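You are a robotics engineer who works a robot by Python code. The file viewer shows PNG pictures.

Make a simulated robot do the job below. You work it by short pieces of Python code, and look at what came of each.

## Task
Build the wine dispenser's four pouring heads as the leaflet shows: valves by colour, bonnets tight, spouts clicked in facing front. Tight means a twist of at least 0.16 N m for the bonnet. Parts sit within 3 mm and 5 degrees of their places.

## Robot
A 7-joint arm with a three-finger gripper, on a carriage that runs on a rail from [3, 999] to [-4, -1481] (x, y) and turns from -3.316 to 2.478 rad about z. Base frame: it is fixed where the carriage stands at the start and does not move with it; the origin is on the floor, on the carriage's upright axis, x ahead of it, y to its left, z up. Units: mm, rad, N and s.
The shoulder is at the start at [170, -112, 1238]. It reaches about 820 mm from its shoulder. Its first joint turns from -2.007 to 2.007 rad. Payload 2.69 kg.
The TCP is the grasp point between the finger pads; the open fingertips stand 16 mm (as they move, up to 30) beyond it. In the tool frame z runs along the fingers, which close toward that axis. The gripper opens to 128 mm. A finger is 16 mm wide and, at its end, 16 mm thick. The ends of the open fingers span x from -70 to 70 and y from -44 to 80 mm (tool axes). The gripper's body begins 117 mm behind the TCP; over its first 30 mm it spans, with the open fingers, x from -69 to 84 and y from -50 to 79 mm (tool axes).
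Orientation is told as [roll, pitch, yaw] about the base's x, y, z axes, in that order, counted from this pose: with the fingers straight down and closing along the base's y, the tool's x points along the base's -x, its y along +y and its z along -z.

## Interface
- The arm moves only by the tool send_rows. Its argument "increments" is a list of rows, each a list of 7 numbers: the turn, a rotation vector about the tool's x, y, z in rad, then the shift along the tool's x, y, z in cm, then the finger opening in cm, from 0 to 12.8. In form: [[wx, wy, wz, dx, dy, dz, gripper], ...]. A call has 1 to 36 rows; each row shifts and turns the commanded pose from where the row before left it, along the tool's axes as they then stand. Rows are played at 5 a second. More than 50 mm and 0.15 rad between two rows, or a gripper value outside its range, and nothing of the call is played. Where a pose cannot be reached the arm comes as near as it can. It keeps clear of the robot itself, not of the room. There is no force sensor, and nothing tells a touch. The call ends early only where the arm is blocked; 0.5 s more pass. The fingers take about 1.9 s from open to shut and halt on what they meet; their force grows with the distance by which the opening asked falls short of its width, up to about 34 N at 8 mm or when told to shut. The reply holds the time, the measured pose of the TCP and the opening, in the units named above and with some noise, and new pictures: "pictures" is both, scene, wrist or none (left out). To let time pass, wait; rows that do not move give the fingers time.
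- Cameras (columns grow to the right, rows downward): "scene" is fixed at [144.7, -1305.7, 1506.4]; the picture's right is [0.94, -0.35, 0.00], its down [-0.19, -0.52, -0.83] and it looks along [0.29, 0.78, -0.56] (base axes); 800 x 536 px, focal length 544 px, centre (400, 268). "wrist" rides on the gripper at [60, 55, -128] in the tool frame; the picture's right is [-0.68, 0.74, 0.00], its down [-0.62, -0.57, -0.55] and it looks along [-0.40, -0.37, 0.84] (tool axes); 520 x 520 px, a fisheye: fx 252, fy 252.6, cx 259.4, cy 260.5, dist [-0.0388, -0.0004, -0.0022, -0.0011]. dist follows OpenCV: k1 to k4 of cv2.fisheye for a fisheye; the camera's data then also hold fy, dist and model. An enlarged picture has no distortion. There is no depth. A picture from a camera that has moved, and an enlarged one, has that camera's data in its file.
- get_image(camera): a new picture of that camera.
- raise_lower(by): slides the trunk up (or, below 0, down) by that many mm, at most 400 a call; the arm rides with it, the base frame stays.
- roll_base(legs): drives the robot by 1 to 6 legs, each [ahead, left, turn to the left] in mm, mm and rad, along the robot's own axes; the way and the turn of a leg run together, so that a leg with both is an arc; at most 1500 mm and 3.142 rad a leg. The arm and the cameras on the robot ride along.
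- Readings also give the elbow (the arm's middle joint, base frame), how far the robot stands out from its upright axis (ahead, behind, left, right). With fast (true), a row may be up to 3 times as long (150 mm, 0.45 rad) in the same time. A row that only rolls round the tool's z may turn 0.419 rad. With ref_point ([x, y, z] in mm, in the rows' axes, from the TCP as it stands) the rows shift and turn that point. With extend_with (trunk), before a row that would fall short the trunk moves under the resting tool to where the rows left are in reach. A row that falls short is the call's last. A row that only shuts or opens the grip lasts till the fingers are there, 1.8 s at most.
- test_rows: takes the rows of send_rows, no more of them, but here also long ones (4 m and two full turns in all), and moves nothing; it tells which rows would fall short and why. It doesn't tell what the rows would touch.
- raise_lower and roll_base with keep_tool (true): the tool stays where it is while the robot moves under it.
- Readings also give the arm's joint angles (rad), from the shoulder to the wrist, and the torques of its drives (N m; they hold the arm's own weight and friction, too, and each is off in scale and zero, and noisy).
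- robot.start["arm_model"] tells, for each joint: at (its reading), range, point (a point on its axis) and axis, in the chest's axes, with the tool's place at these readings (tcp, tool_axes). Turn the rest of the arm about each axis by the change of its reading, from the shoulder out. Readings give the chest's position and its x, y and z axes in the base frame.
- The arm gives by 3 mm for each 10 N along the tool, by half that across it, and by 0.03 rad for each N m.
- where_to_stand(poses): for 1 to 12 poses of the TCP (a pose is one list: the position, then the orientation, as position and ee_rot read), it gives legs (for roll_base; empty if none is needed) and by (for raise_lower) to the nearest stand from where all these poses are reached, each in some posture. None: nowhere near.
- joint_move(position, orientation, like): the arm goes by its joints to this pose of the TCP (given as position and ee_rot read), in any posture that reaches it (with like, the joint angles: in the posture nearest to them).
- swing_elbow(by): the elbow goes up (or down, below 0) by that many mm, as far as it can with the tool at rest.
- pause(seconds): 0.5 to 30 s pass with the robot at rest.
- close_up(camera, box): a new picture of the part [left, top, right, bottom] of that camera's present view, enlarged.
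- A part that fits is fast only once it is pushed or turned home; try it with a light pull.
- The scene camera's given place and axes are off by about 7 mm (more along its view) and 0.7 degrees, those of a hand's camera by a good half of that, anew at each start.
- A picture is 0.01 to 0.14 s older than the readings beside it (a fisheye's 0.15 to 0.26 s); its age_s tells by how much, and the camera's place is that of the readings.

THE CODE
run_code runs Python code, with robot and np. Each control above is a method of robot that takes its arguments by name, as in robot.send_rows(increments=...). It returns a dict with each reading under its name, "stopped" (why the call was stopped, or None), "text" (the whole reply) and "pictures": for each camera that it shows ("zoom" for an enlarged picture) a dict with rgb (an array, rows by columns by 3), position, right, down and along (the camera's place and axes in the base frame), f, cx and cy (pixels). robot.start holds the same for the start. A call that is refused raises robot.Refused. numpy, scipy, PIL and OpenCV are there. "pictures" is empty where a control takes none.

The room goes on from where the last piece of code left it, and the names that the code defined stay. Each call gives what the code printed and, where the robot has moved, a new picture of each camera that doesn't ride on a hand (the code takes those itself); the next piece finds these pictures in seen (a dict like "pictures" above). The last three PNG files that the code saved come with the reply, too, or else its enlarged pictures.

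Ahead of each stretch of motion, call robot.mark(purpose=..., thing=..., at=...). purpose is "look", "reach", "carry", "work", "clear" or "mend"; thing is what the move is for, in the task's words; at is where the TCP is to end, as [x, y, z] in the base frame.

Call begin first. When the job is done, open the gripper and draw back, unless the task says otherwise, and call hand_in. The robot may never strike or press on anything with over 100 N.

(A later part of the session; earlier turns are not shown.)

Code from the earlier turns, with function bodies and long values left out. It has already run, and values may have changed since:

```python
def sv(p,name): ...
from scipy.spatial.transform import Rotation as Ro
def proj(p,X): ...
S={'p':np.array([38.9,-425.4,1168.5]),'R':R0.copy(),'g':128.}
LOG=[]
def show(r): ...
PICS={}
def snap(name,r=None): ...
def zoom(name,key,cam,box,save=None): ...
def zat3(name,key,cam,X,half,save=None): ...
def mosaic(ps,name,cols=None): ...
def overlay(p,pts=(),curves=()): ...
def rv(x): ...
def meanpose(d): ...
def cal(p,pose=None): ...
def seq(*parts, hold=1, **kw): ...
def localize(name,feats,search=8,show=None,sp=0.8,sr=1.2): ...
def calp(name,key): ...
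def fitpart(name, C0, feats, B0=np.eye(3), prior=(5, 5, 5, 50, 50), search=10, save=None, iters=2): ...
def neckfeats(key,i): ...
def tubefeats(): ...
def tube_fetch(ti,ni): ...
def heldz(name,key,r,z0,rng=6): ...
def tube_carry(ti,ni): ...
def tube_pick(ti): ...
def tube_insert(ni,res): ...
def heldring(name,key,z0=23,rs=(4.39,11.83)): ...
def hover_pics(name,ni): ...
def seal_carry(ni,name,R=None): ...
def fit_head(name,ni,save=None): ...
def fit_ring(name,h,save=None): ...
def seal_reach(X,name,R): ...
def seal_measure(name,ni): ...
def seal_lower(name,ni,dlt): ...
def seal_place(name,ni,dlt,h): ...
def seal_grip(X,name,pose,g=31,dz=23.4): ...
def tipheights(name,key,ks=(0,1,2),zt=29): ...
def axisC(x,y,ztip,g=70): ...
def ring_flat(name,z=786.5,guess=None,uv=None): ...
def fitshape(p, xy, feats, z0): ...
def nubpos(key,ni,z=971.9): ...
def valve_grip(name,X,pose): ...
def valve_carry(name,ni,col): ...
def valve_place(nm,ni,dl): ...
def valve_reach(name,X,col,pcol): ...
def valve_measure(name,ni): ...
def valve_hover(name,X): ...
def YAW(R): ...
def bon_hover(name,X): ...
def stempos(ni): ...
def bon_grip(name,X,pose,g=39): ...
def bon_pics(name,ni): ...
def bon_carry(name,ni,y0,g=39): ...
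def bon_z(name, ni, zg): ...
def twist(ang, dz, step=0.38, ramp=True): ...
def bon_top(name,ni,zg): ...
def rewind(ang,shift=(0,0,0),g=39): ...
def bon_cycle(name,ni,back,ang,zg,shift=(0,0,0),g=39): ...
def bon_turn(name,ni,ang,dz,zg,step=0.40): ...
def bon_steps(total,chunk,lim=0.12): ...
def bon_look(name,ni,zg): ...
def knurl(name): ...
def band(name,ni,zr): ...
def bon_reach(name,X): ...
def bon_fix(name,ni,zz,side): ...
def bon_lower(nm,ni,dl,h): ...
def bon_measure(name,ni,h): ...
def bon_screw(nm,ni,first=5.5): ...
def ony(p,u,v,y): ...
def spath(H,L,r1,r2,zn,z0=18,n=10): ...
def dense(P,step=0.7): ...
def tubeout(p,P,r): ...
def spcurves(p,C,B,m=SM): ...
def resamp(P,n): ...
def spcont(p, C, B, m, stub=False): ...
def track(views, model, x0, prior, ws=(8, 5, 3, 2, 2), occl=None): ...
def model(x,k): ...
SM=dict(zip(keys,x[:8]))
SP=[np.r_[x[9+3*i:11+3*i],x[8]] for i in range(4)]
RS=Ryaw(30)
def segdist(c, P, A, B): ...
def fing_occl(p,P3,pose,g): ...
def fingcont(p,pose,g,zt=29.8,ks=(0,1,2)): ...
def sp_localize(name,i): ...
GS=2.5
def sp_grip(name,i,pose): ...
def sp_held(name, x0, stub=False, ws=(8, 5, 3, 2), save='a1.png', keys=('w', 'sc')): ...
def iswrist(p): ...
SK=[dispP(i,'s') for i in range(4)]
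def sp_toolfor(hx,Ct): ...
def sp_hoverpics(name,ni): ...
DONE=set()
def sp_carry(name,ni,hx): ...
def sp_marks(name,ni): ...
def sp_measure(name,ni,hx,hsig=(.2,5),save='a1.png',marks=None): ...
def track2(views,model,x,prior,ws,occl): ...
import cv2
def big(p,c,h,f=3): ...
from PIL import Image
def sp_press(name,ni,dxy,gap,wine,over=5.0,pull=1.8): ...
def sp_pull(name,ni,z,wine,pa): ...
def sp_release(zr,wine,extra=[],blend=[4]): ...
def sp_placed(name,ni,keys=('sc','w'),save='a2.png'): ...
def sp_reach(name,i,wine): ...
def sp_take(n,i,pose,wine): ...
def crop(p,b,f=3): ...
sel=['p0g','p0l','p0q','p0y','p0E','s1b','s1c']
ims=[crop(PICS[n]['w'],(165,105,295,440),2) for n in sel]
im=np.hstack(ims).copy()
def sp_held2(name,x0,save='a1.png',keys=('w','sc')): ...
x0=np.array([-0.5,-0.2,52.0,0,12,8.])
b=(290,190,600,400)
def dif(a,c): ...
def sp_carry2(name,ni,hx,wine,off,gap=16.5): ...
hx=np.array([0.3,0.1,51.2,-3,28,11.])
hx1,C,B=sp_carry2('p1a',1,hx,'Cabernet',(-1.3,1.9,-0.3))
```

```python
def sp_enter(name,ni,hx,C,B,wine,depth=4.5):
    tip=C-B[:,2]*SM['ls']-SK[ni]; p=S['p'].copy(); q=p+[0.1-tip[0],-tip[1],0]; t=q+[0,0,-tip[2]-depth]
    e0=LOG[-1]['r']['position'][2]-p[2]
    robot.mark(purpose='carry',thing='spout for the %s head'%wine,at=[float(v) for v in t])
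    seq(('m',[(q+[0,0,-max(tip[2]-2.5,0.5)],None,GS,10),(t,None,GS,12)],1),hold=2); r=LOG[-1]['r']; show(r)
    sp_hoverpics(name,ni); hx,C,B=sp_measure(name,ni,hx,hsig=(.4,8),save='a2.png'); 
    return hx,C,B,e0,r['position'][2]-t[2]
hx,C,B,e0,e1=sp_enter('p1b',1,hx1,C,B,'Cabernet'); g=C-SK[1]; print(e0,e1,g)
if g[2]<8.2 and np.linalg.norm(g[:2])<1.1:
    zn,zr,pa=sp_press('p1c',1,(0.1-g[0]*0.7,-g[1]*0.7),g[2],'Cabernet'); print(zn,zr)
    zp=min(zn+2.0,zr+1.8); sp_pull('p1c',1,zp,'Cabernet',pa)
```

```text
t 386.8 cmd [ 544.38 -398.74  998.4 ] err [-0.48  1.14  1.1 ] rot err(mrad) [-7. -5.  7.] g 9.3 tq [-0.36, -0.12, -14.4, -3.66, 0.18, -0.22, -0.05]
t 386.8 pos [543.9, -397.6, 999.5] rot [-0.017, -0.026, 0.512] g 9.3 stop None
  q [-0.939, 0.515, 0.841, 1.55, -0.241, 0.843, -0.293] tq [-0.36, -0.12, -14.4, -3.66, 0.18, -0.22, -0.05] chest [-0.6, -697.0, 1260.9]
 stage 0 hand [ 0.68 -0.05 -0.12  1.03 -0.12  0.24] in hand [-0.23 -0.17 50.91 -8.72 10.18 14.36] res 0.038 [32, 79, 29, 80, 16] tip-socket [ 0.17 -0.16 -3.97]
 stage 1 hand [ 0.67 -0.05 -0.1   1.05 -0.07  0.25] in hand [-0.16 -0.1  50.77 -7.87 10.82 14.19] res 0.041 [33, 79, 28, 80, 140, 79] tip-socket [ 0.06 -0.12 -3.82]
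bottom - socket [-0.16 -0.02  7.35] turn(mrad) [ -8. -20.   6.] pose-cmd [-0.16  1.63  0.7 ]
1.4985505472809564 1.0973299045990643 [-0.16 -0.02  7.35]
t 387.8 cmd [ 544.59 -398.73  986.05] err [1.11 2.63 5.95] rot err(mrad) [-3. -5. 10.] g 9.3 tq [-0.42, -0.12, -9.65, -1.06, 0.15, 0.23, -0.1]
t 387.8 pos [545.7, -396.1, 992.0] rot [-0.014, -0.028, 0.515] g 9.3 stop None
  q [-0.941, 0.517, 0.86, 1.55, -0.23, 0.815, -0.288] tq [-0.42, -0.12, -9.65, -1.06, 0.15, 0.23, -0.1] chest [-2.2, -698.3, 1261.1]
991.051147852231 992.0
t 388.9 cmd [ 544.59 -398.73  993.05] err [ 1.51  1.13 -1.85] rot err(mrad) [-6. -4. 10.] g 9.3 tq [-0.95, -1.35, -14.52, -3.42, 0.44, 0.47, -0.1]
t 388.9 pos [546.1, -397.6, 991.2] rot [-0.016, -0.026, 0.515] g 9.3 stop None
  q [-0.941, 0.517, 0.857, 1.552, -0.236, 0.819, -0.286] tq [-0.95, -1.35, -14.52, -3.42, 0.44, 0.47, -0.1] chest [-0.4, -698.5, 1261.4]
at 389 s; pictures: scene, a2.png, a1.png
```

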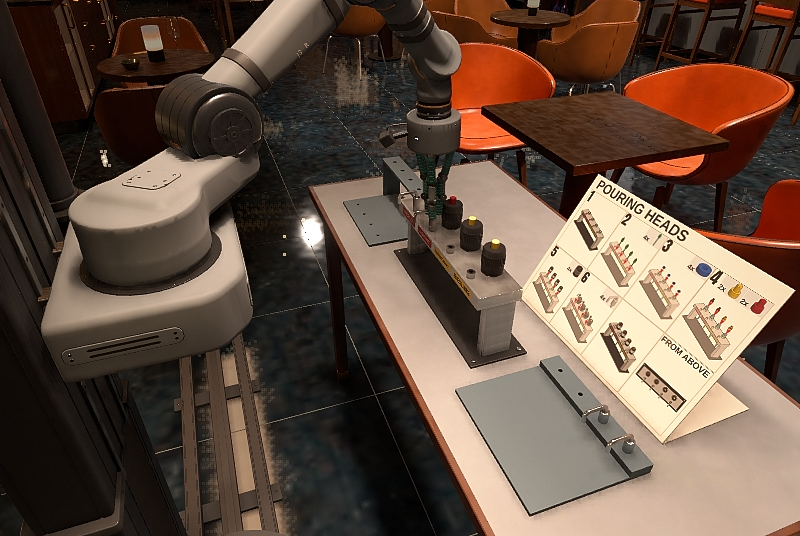

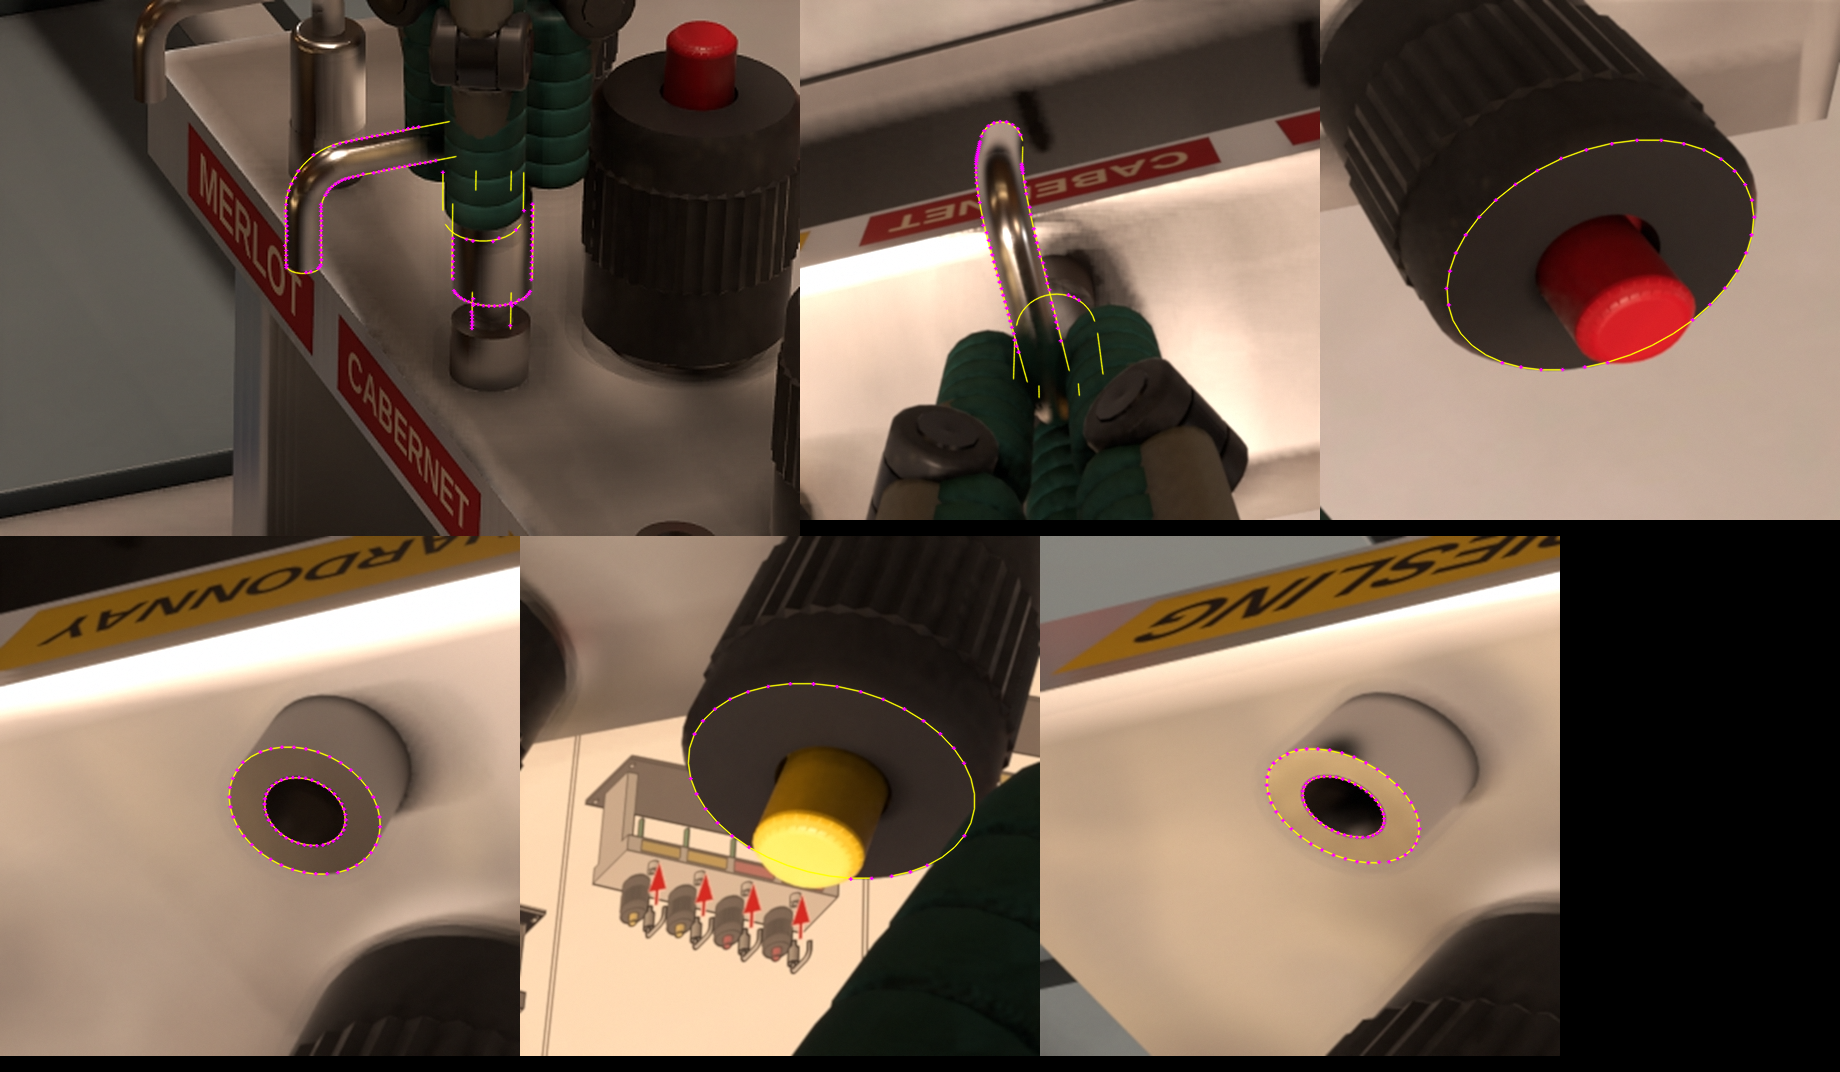

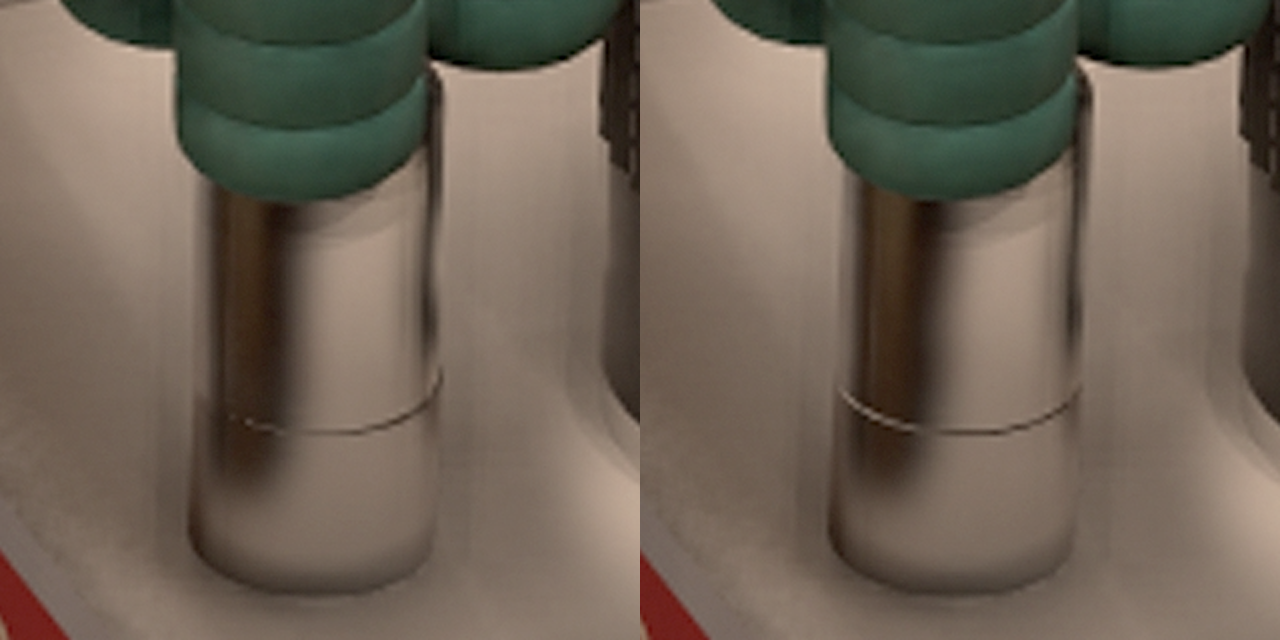

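```python
def jac(r,below=52.):
    am=robot.start['arm_model']; q=np.array(r['joint angles'])-np.array(am['at']); A=np.array(r['chest axes'],float); 
    if A.shape!=(3,3): A=A.reshape(3,3)
    A=A.T; c=np.array(r['chest position']); Rm=np.eye(3); t=np.zeros(3); pts=[];axs=[]
    for i in range(7):
        a=Rm@np.array(am['axis'][i]); p_=Rm@np.array(am['point'][i])+t; pts.append(A@p_+c); axs.append(A@a)
        Ri=rv(a/np.linalg.norm(a)*q[i]); Rm=Ri@Rm; t=Ri@(t-p_)+p_
    tcp=A@(Rm@np.array(am['tcp'])+t)+c; X=tcp-[0,0,below]
    return np.array([np.cross(a,X-p_)/1000 for a,p_ in zip(axs,pts)]),tcp
def force(r,refs):
    J,tcp=jac(r); dt=np.array(r['joint torques'])-np.mean([x['joint torques'] for x in refs],0); w=1/np.array([.3,.3,.35,.3,.08,.1,.05])
    F,*_=np.linalg.lstsq(J*w[:,None],dt*w,rcond=None); cov=np.linalg.inv((J*w[:,None]).T@(J*w[:,None]))
    return F.round(1),np.sqrt(np.diag(cov)).round(1),(dt-J@F).round(2)
Rr=[l['r'] for l in LOG if 'r' in l]; byt={round(r['t'],1):r for r in Rr}
print(jac(Rr[-1]),Rr[-1]['position'])
ref0=[byt[t] for t in (357.8,358.7,362.6,363.4,369.2,370.1)]
for t in (359.6,360.1,361.0,361.7,364.2,365.1,366.0,367.9,371.2,372.3): print(t,*force(byt[t],ref0))
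ref1=[byt[385.9],byt[386.8]]
for t in (387.8,388.9): print(t,*force(byt[t],ref1))
```

```text
(array([[ 0.3 , -0.49, -0.  ],
       [ 0.17, -0.39, -0.  ],
       [-0.29, -0.13, -0.43],
       [-0.44, -0.2 , -0.19],
       [-0.09,  0.2 , -0.  ],
       [-0.28, -0.06, -0.01],
       [ 0.  ,  0.  , -0.  ]]), array([ 545.51, -398.24,  992.9 ])) [546.1, -397.6, 991.2]
359.6 [-0.7 -0.4 -3.7] [0.3 0.3 0.8] [-0.    0.06 -0.19  0.31  0.01 -0.04 -0.03]
360.1 [-1.7 -0.9 -9.8] [0.3 0.3 0.8] [ 0.18 -0.34  0.02 -0.04 -0.02  0.01 -0.02]
361.0 [-3.   0.3  3.7] [0.3 0.3 0.8] [ 0.   -0.29  0.13 -0.21 -0.04  0.03 -0.02]
361.7 [-2.5 -0.2 -0.2] [0.3 0.3 0.8] [-0.53  0.   -0.18  0.33 -0.08 -0.05  0.  ]
364.2 [-1.3 -1.9 -0.8] [0.3 0.3 0.8] [-0.41  0.67 -0.26  0.44  0.03 -0.06  0.03]
365.1 [ -0.1  -1.2 -16.5] [0.3 0.3 0.8] [-0.16  0.23 -0.35  0.59  0.02 -0.08  0.03]
366.0 [-0.1 -0.6  1.8] [0.3 0.3 0.8] [ 0.1  -0.18  0.09 -0.14 -0.01  0.02 -0.03]
367.9 [  2.1   1.5 -20.6] [0.3 0.3 0.8] [-0.25  0.2  -0.33  0.56 -0.   -0.07  0.02]
371.2 [ 0.7  0.4 -8.8] [0.3 0.3 0.8] [-0.23  0.14 -0.32  0.54 -0.01 -0.07  0.01]
372.3 [1.1 0.6 4.8] [0.3 0.3 0.8] [-0.31  0.27 -0.23  0.39 -0.01 -0.05  0.06]
387.8 [ -1.2  -0.6 -10.3] [0.3 0.3 0.8] [-0.24  0.06  0.    0.01 -0.04 -0.01 -0.  ]
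388.9 [-2.4  0.5  1.9] [0.3 0.3 0.8] [ 0.15 -0.51  0.2  -0.34 -0.05  0.05 -0.01]
at 389 s; pictures: none, as the robot has not moved
```

```python
sp_pull('p1d',1,S['p'][2]+0.8,'Cabernet',pa); print(*force(LOG[-1]['r'],ref1))
```

```text
t 389.8 cmd [ 544.59 -398.73  993.85] err [ 1.51  1.13 -2.65] rot err(mrad) [-5. -8.  7.] g 9.3 tq [-1.41, -1.63, -15.38, -3.46, 0.6, 0.61, -0.07]
t 389.8 pos [546.1, -397.6, 991.2] rot [-0.017, -0.029, 0.512] g 9.3 stop None
  q [-0.941, 0.517, 0.855, 1.553, -0.236, 0.819, -0.284] tq [-1.41, -1.63, -15.38, -3.46, 0.6, 0.61, -0.07] chest [-0.1, -698.4, 1261.4]
[-3.2  1.   4.1] [0.3 0.3 0.8] [ 0.14 -0.48  0.12 -0.2  -0.05  0.03  0.02]
at 390 s; pictures: scene, a1.png
```

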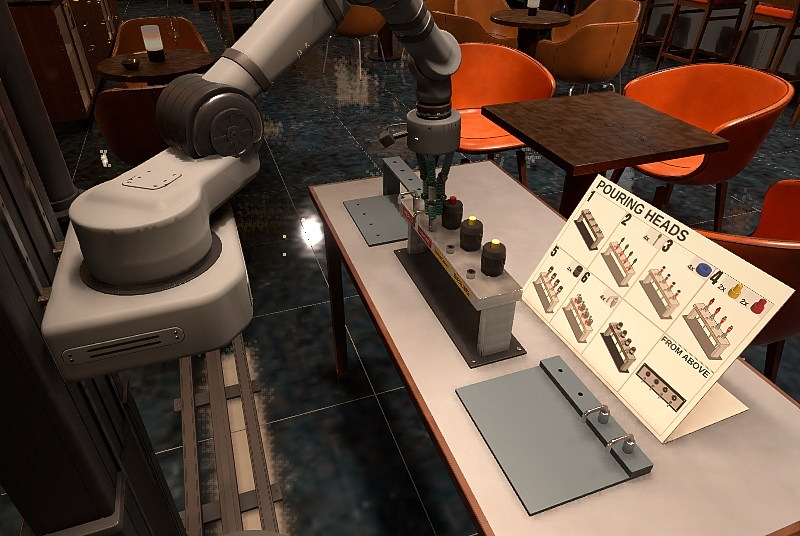

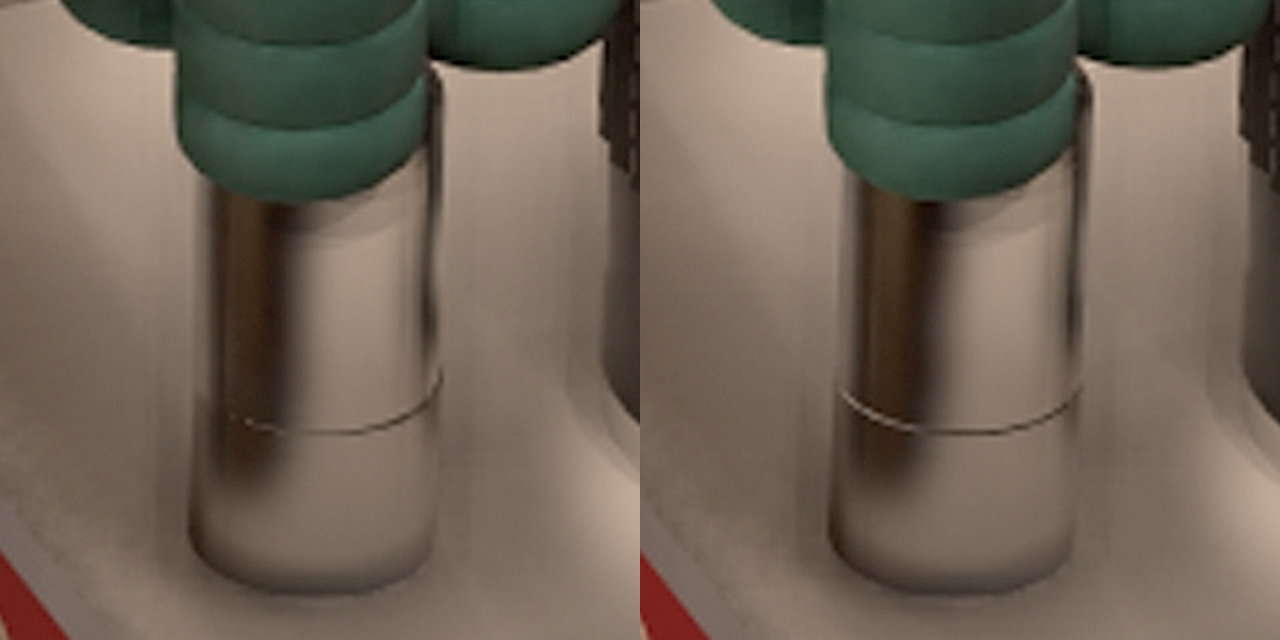

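```python
def sp_next(zr,wine,dx,name,i,wine2):
    p=S['p'].copy(); q=np.r_[p[:2],zr-0.6]; q2=q+[dx,0,0]; top=q2+[0,0,30]
    robot.mark(purpose='clear',thing='%s spout'%wine,at=[float(v) for v in top])
    seq(('m',[(q,None,GS,15)],1),('p',[(q2,S['R'].copy(),14.0)]),('w',2),('m',[(top,None,15,45)],4),hold=0)
    return sp_reach(name,i,wine2)
DONE.add(1)
pose=sp_next(zn,'Cabernet',0.0,'s2a',2,'Chardonnay')
pb=zat3('s2a','j','scene',SK[1]+[-5,0,8],15.4); pw=zat3('s2a','all','scene',SK[1]+[-10,30,22],40)
mosaic([pb,pw],'a2.png')
```

```text
t 391.8 cmd [ 544.59 -398.73 1020.45] err [-0.89  2.23  0.05] rot err(mrad) [-5. -8.  7.] g 14.1 tq [0.58, -0.85, -13.71, -4.28, 0.01, -0.05, -0.11]
t 395.6 cmd [ 656.03 -853.24  880.  ] err [1.87 1.64 4.9 ] rot err(mrad) [ 1. -2.  2.] g 21.0 tq [-0.22, -0.04, -16.71, -3.64, 0.12, -0.17, -0.05]
t 395.6 pos [657.9, -851.6, 884.9] rot [0.0, -0.002, 0.526] g 21.0 stop None
  q [-0.133, 0.51, 1.302, 1.047, -0.241, 0.923, -1.148] tq [-0.22, -0.04, -16.71, -3.64, 0.12, -0.17, -0.05] chest [-2.8, -698.1, 1259.0]
loc [ 0.3  -1.35 -0.58  0.45  1.64 -0.12] 0.06279345018510063 [145, 46] pose-cmd [2.07 0.45 3.13] [ 2.3 -0.4  3.1]
at 396 s; pictures: scene, a1.png, a2.png
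```

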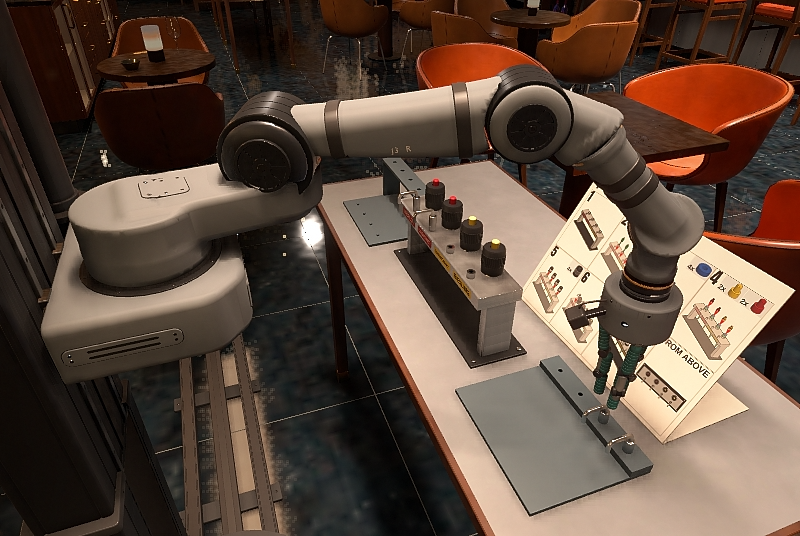

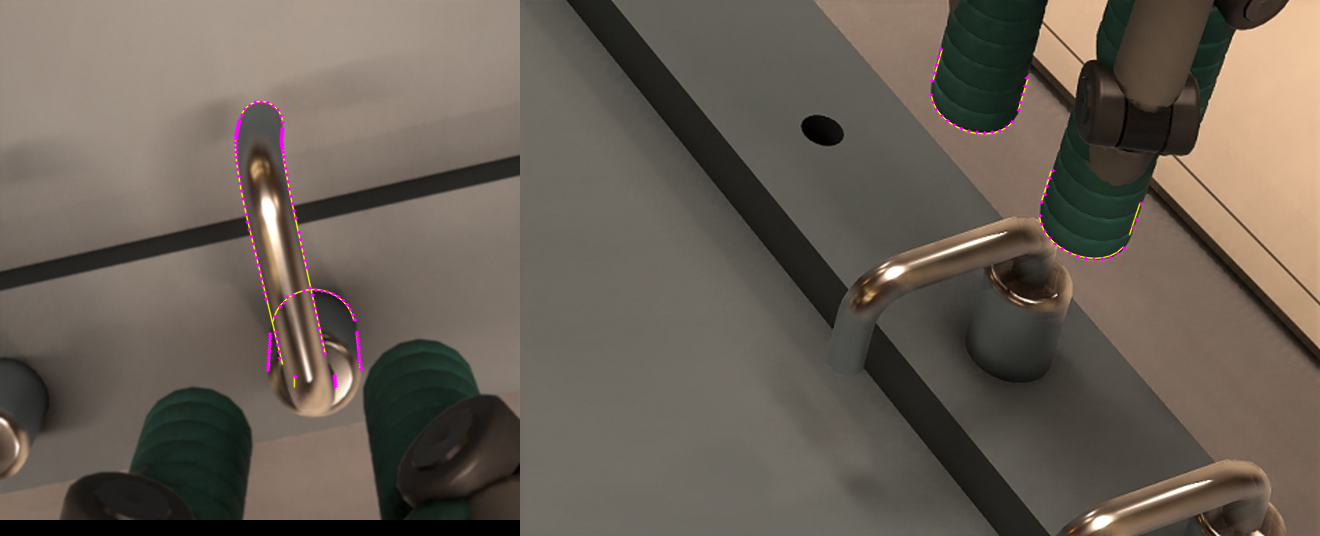

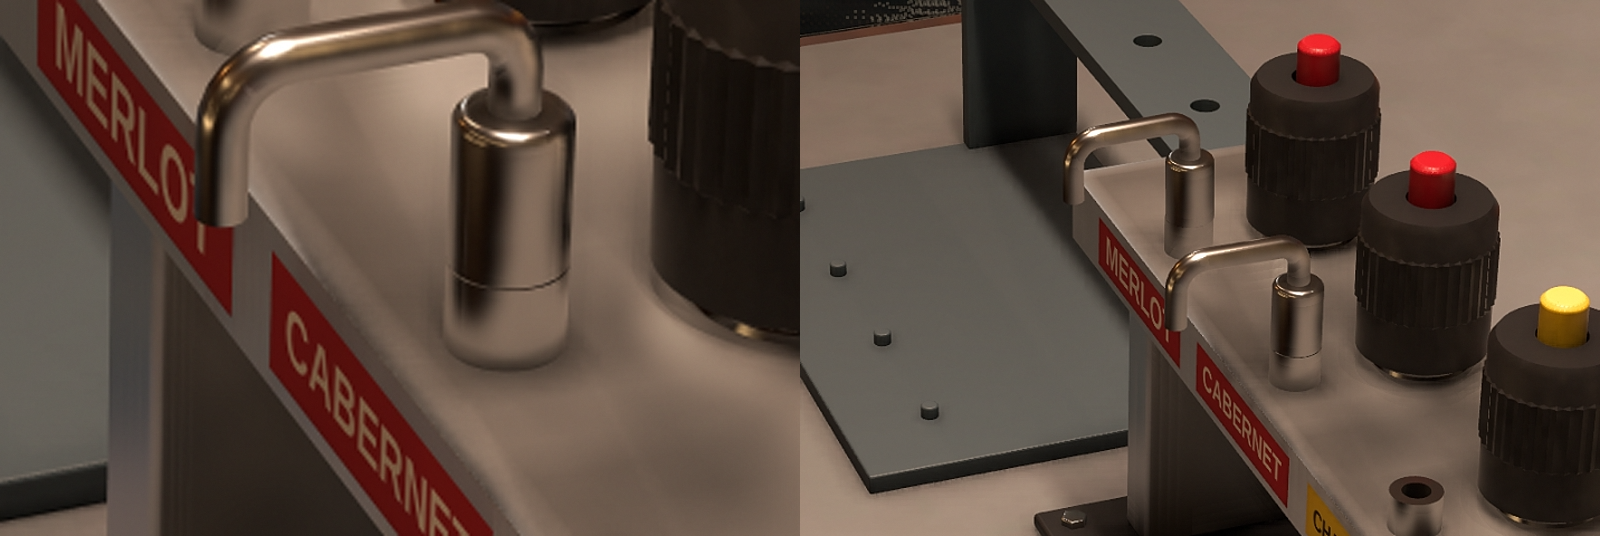

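```python
j0=zat3('s2a','j0','scene',SK[0]+[-5,0,8],14); j1=PICS['s2a']['j']
def bigg(p,c,hw,hh,f,dx=0):
    u,v=proj(cal(p),np.array(c,float))[0]; u=int(u)+dx; v=int(v)
    im=p['rgb'][max(0,v-hh):v+hh,max(0,u-hw):u+hw]
    im=np.clip((im/255.)**0.7*255*1.1,0,255).astype(np.uint8)
    return cv2.resize(im,None,fx=f,fy=f,interpolation=cv2.INTER_CUBIC)
r0=[bigg(q,SK[0]+[0,0,-3],80,60,3) for q in (PICS['p0Fa']['j'],PICS['p0Fb']['j'],PICS['p0G']['j'],j0)]
r1=[bigg(q,SK[1]+[0,0,-3],80,60,3) for q in (PICS['p1ca']['j'],PICS['p1cb']['j'],PICS['p1db']['j'],j1)]
Image.fromarray(np.vstack([np.hstack(r0),np.hstack(r1)])).save('a1.png')
def dif2(p,q):
    A=[cv2.cvtColor(np.clip((x['rgb']/255.)**0.7*280,0,255).astype(np.uint8),cv2.COLOR_RGB2GRAY) for x in (p,q)]; return np.dstack([A[0],A[1],A[1]])
Image.fromarray(np.vstack([np.hstack([dif2(PICS['p0Fa']['j'],j0),dif2(PICS['p0Fb']['j'],j0)]),np.hstack([dif2(PICS['p1ca']['j'],j1),dif2(PICS['p1db']['j'],j1)])])).save('a2.png')
```

```text
at 396 s; pictures: a1.png, a2.png
```

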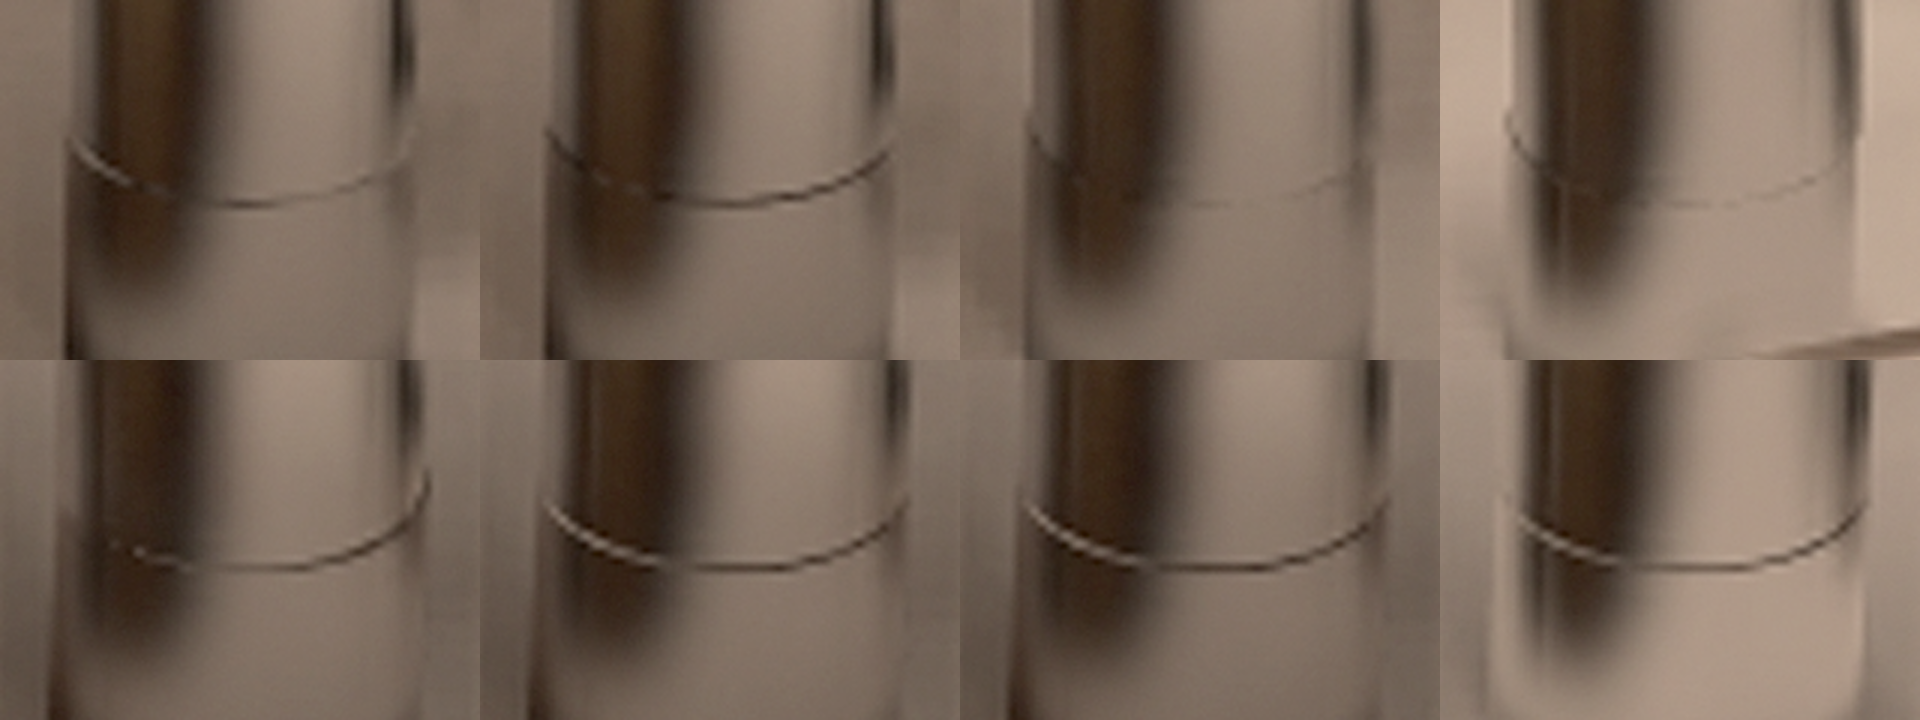

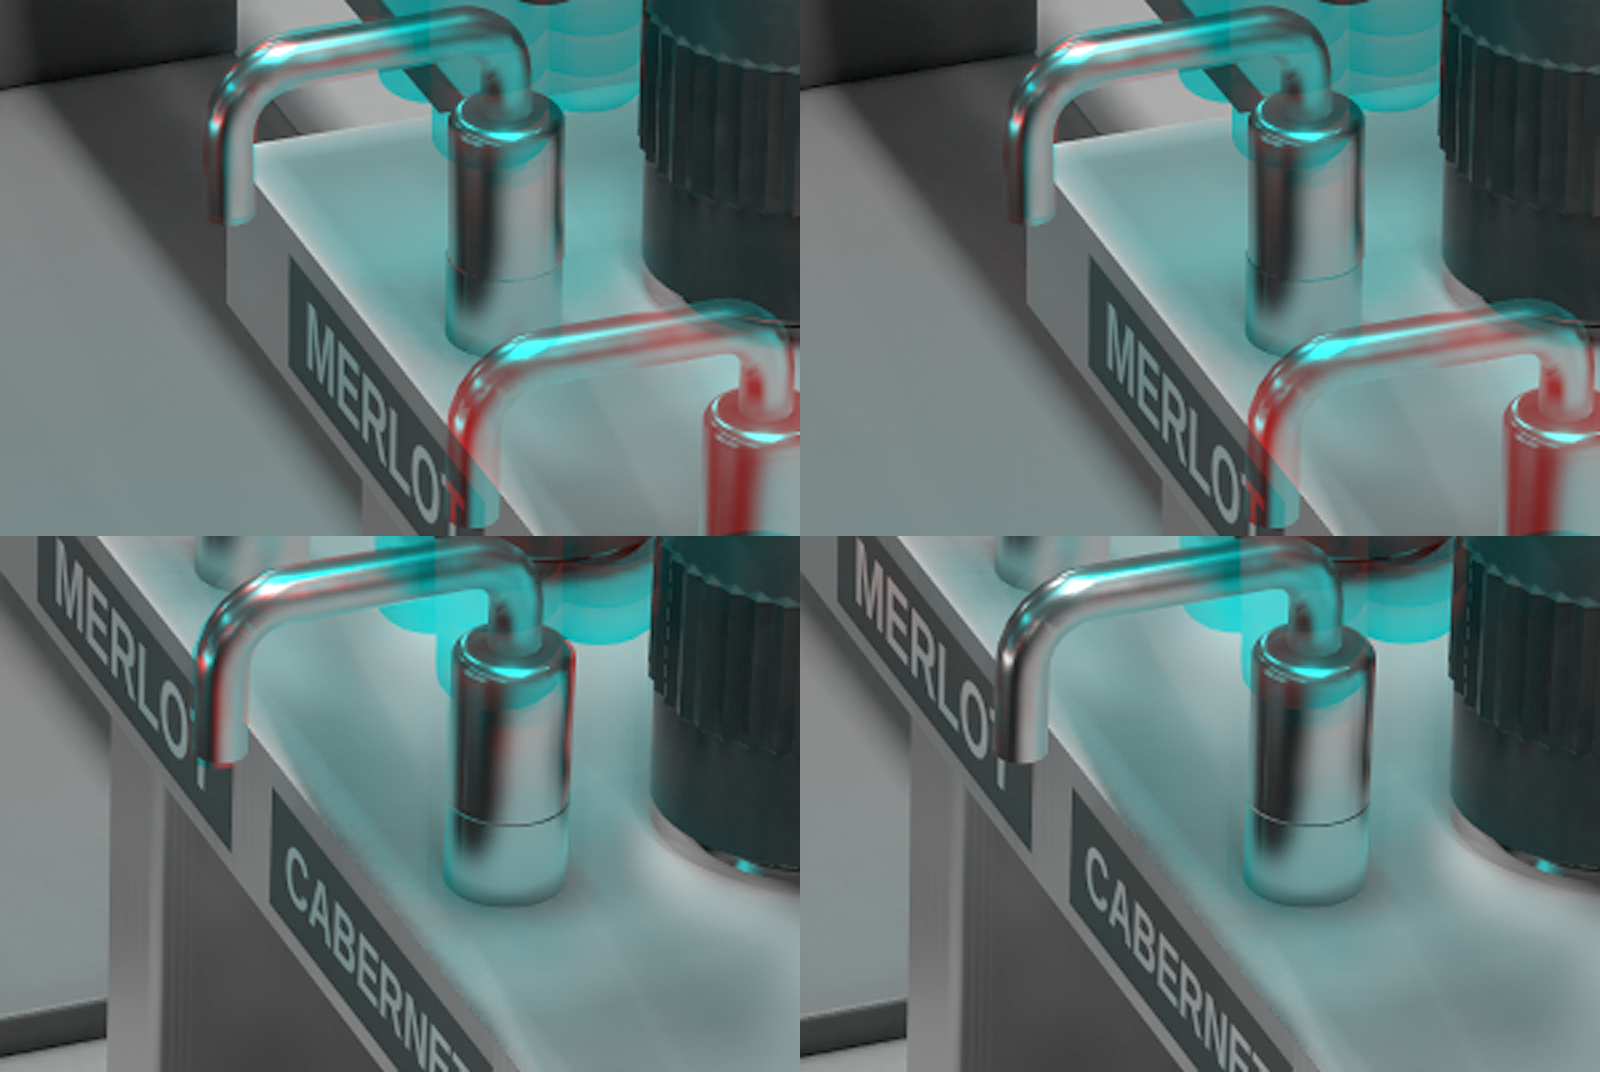

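```python
def sp_take(n,i,pose,wine):
    X=SP[i]
    robot.mark(purpose='reach',thing='spout for the %s head'%wine,at=[float(X[0]-2),float(X[1]),850.])
    d=sp_grip(n+'b',i,pose); show(LOG[-1]['r'])
    assert 7.5<d['g']<10.5
    t=S['p']+[0,0,40]
    robot.mark(purpose='carry',thing='spout for the %s head'%wine,at=[float(SK[i][0]-2),float(SK[i][1]),992.])
    seq(('m',[(S['p']+[0,0,14],None,GS,25),(t,None,GS,60)],3),hold=2); show(LOG[-1]['r'])
    snap(n+'c'); zoom(n+'c','w','wrist',[205,150,325,270]); zat3(n+'c','sc','scene',X+[-15,0,52],28)
    return sp_held2(n+'c',np.array([-0.5,-0.2,52.0,0,12,8.]))
hx,C,B=sp_take('s2',2,pose,'Chardonnay')
```

```text
t 398.5 cmd [ 653.85 -853.74  847.17] err [2.55 2.04 4.63] rot err(mrad) [ 2. -7.  3.] g 9.2 tq [-0.04, 0.29, -15.56, -2.42, 0.02, 0.43, -0.07]
t 398.5 pos [656.4, -851.7, 851.8] rot [-0.002, -0.007, 0.527] g 9.2 stop None
  q [-0.122, 0.499, 1.382, 1.014, -0.222, 0.862, -1.131] tq [-0.04, 0.29, -15.56, -2.42, 0.02, 0.43, -0.07] chest [-2.6, -698.2, 1259.0]
t 400.3 cmd [ 653.85 -853.74  887.17] err [2.05 1.34 2.13] rot err(mrad) [-7. -2.  3.] g 9.2 tq [-0.11, -0.53, -16.57, -3.9, 0.08, -0.09, -0.07]
t 400.3 pos [655.9, -852.4, 889.3] rot [-0.007, 0.002, 0.527] g 9.2 stop None
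  q [-0.14, 0.517, 1.271, 1.089, -0.246, 0.906, -1.136] tq [-0.11, -0.53, -16.57, -3.9, 0.08, -0.09, -0.07] chest [-2.8, -698.2, 1259.0]
in hand [-0.97  0.01 53.7  -6.03 45.4  11.17] hand [ 0.52 -0.31  0.41 -0.12  0.07 -0.14] res 0.082 [83, 76] | spout [ 656.76 -852.26  836.2 ] turn(mrad) [-13.  44.  15.]
at 400 s; pictures: scene, a2.png, a1.png
```

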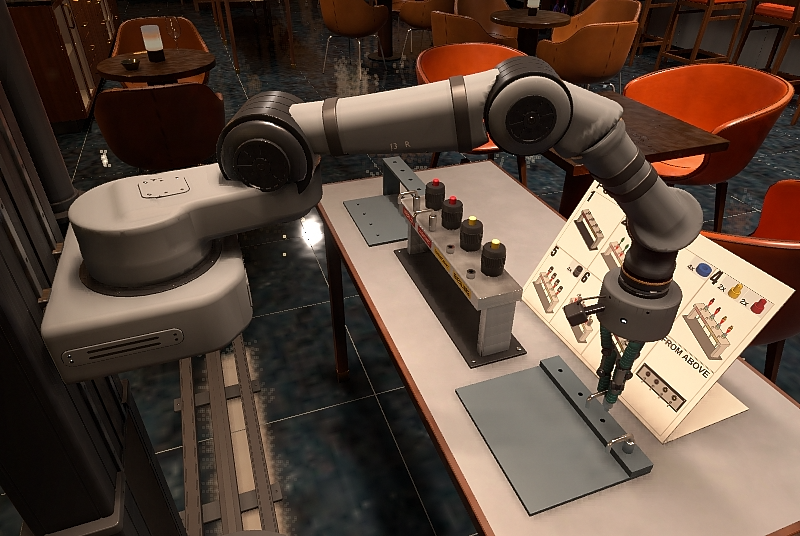

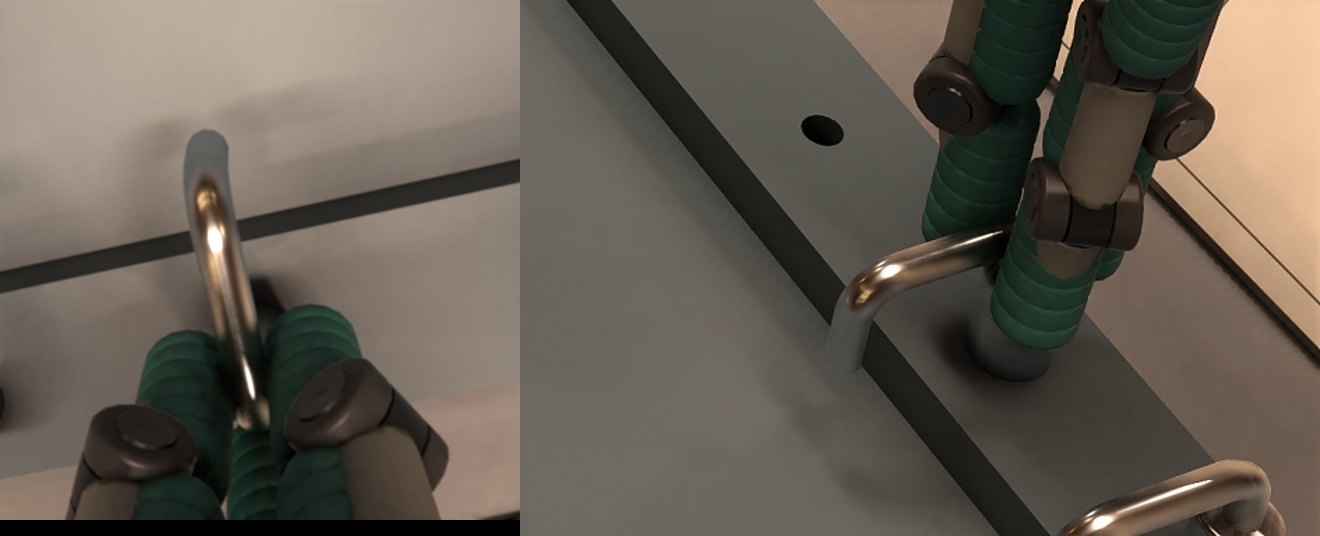

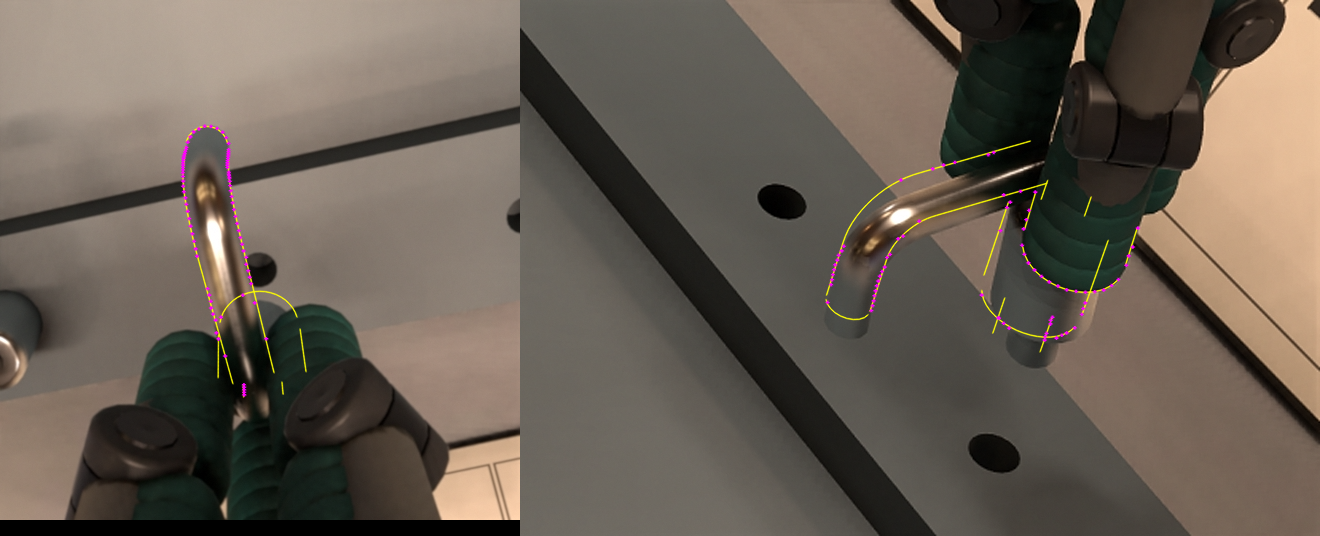

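```python
snap('s2d',LOG[-1]['r']); zoom('s2d','w','wrist',[205,150,325,270]); zat3('s2d','sc','scene',SP[2]+[-15,0,52],28)
for x0 in ([-0.5,-0.2,53,0,-10,8],[-1.5,-1,53,0,-30,8],[-2,-1,54,0,-50,15],[-1,-0.5,54,0,-20,15]):
    hx,C,B=sp_held2('s2d',np.array(x0,float),None)
hx,C,B=sp_held2('s2d',np.array([-1.5,-1,53,0,-30,8.]))
```

```text
in hand [-1.43  0.04 54.28 -1.44 30.48 16.71] hand [ 0.48 -0.29  0.43 -0.05 -0.02  0.02] res 0.083 [84, 86] | spout [ 657.11 -851.99  835.64] turn(mrad) [-8. 29. 21.]
in hand [ -2.45  -1.82  54.87  -4.41 -43.75  -6.01] hand [ 0.22 -0.16  0.35 -0.01  0.26  0.04] res 0.072 [92, 142] | spout [ 658.65 -852.96  834.97] turn(mrad) [-11. -45.  -2.]
in hand [ -2.49  -1.85  54.89  -4.8  -44.22  -5.73] hand [ 0.21 -0.12  0.31  0.01  0.26  0.03] res 0.074 [92, 141] | spout [ 658.69 -852.92  834.92] turn(mrad) [-11. -45.  -2.]
in hand [ -2.61  -0.36  55.42  14.35 -29.07  14.17] hand [ 0.5  -0.25  0.37 -0.07  0.01 -0.09] res 0.077 [79, 113] | spout [ 658.35 -851.71  834.44] turn(mrad) [  8. -30.  18.]
in hand [ -2.45  -1.82  54.87  -4.41 -43.75  -6.01] hand [ 0.22 -0.16  0.35 -0.01  0.26  0.04] res 0.072 [92, 142] | spout [ 658.65 -852.96  834.97] turn(mrad) [-11. -45.  -2.]
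at 400 s; pictures: a1.png
```

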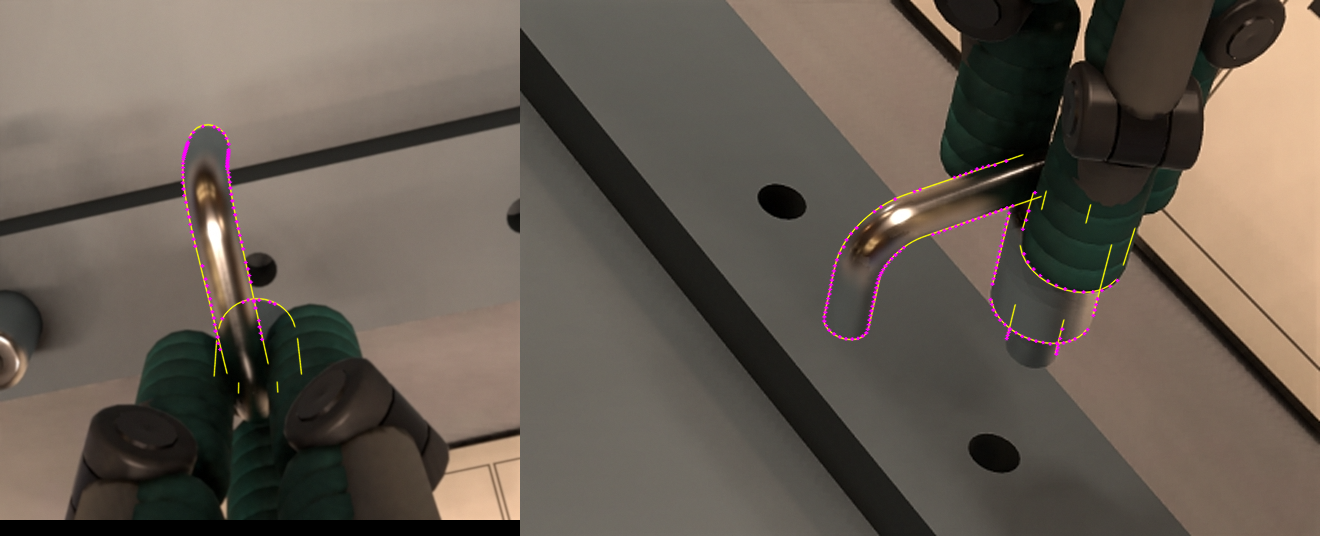

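```python
def sp_carry2(name,ni,hx,wine,off,gap=16.5,dx=-0.9,cor=(7,-1,-8)):
    p=S['p'].copy(); t,R=sp_toolfor(hx,SK[ni]+[dx,0,gap]); R=rv(np.array(cor)/1000.)@R; t=t-np.array(off)
    robot.mark(purpose='carry',thing='spout for the %s head'%wine,at=[float(v) for v in t])
    wp=[([p[0],p[1],925],None,GS),([548,max(min(-690,t[1]-100),p[1]+30),1042],None,GS),([t[0]-2,t[1]-14,1040],R,GS),(t+[-0.5,0,12],R,GS,40),(t,R,GS,18)]
    seq(('m',wp,[25,45,10,4]),hold=3); show(LOG[-1]['r']); sp_hoverpics(name,ni)
    return sp_measure(name,ni,hx,hsig=(.6,10))
hx=np.array([-2.3,-1.3,52.7,-5,-42,0.])
hx1,C,B=sp_carry2('p2a',2,hx,'Chardonnay',(0.3,1.3,0.8))
p3=zat3('p2a','tr','scene',SP[3]+[-15,30,10],45); sv(p3,'a2.png')
```

```text
t 403.8 cmd [ 544.33 -488.88 1009.48] err [-1.23  3.28  0.62] rot err(mrad) [-2. -3.  4.] g 9.2 tq [0.43, -0.68, -13.33, -3.91, 0.09, 0.03, -0.1]
t 403.8 pos [543.1, -485.6, 1010.1] rot [0.028, 0.028, 0.518] g 9.2 stop None
  q [-0.838, 0.607, 0.761, 1.679, -0.197, 0.859, -0.534] tq [0.43, -0.68, -13.33, -3.91, 0.09, 0.03, -0.1] chest [-1.9, -697.7, 1260.3]
 stage 0 hand [-0.05 -0.24 -0.52  0.12 -0.34  0.06] in hand [ -2.3  -1.3  52.7  -5.  -42.    0. ] res 0.042 [38, 73, 28, 15] tip-socket [-2.49  1.98  3.09]
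 stage 1 hand [-0.06 -0.24 -0.51  0.11 -0.37  0.04] in hand [ -2.31  -1.41  52.76  -4.46 -46.99   0.61] res 0.05 [36, 74, 28, 138, 88] tip-socket [-2.38  1.9   3.04]
bottom - socket [-2.47  1.83 14.21] turn(mrad) [ 6. -8. -3.] pose-cmd [-1.51  2.94 -1.43]
at 404 s; pictures: scene, a1.png, a2.png
```

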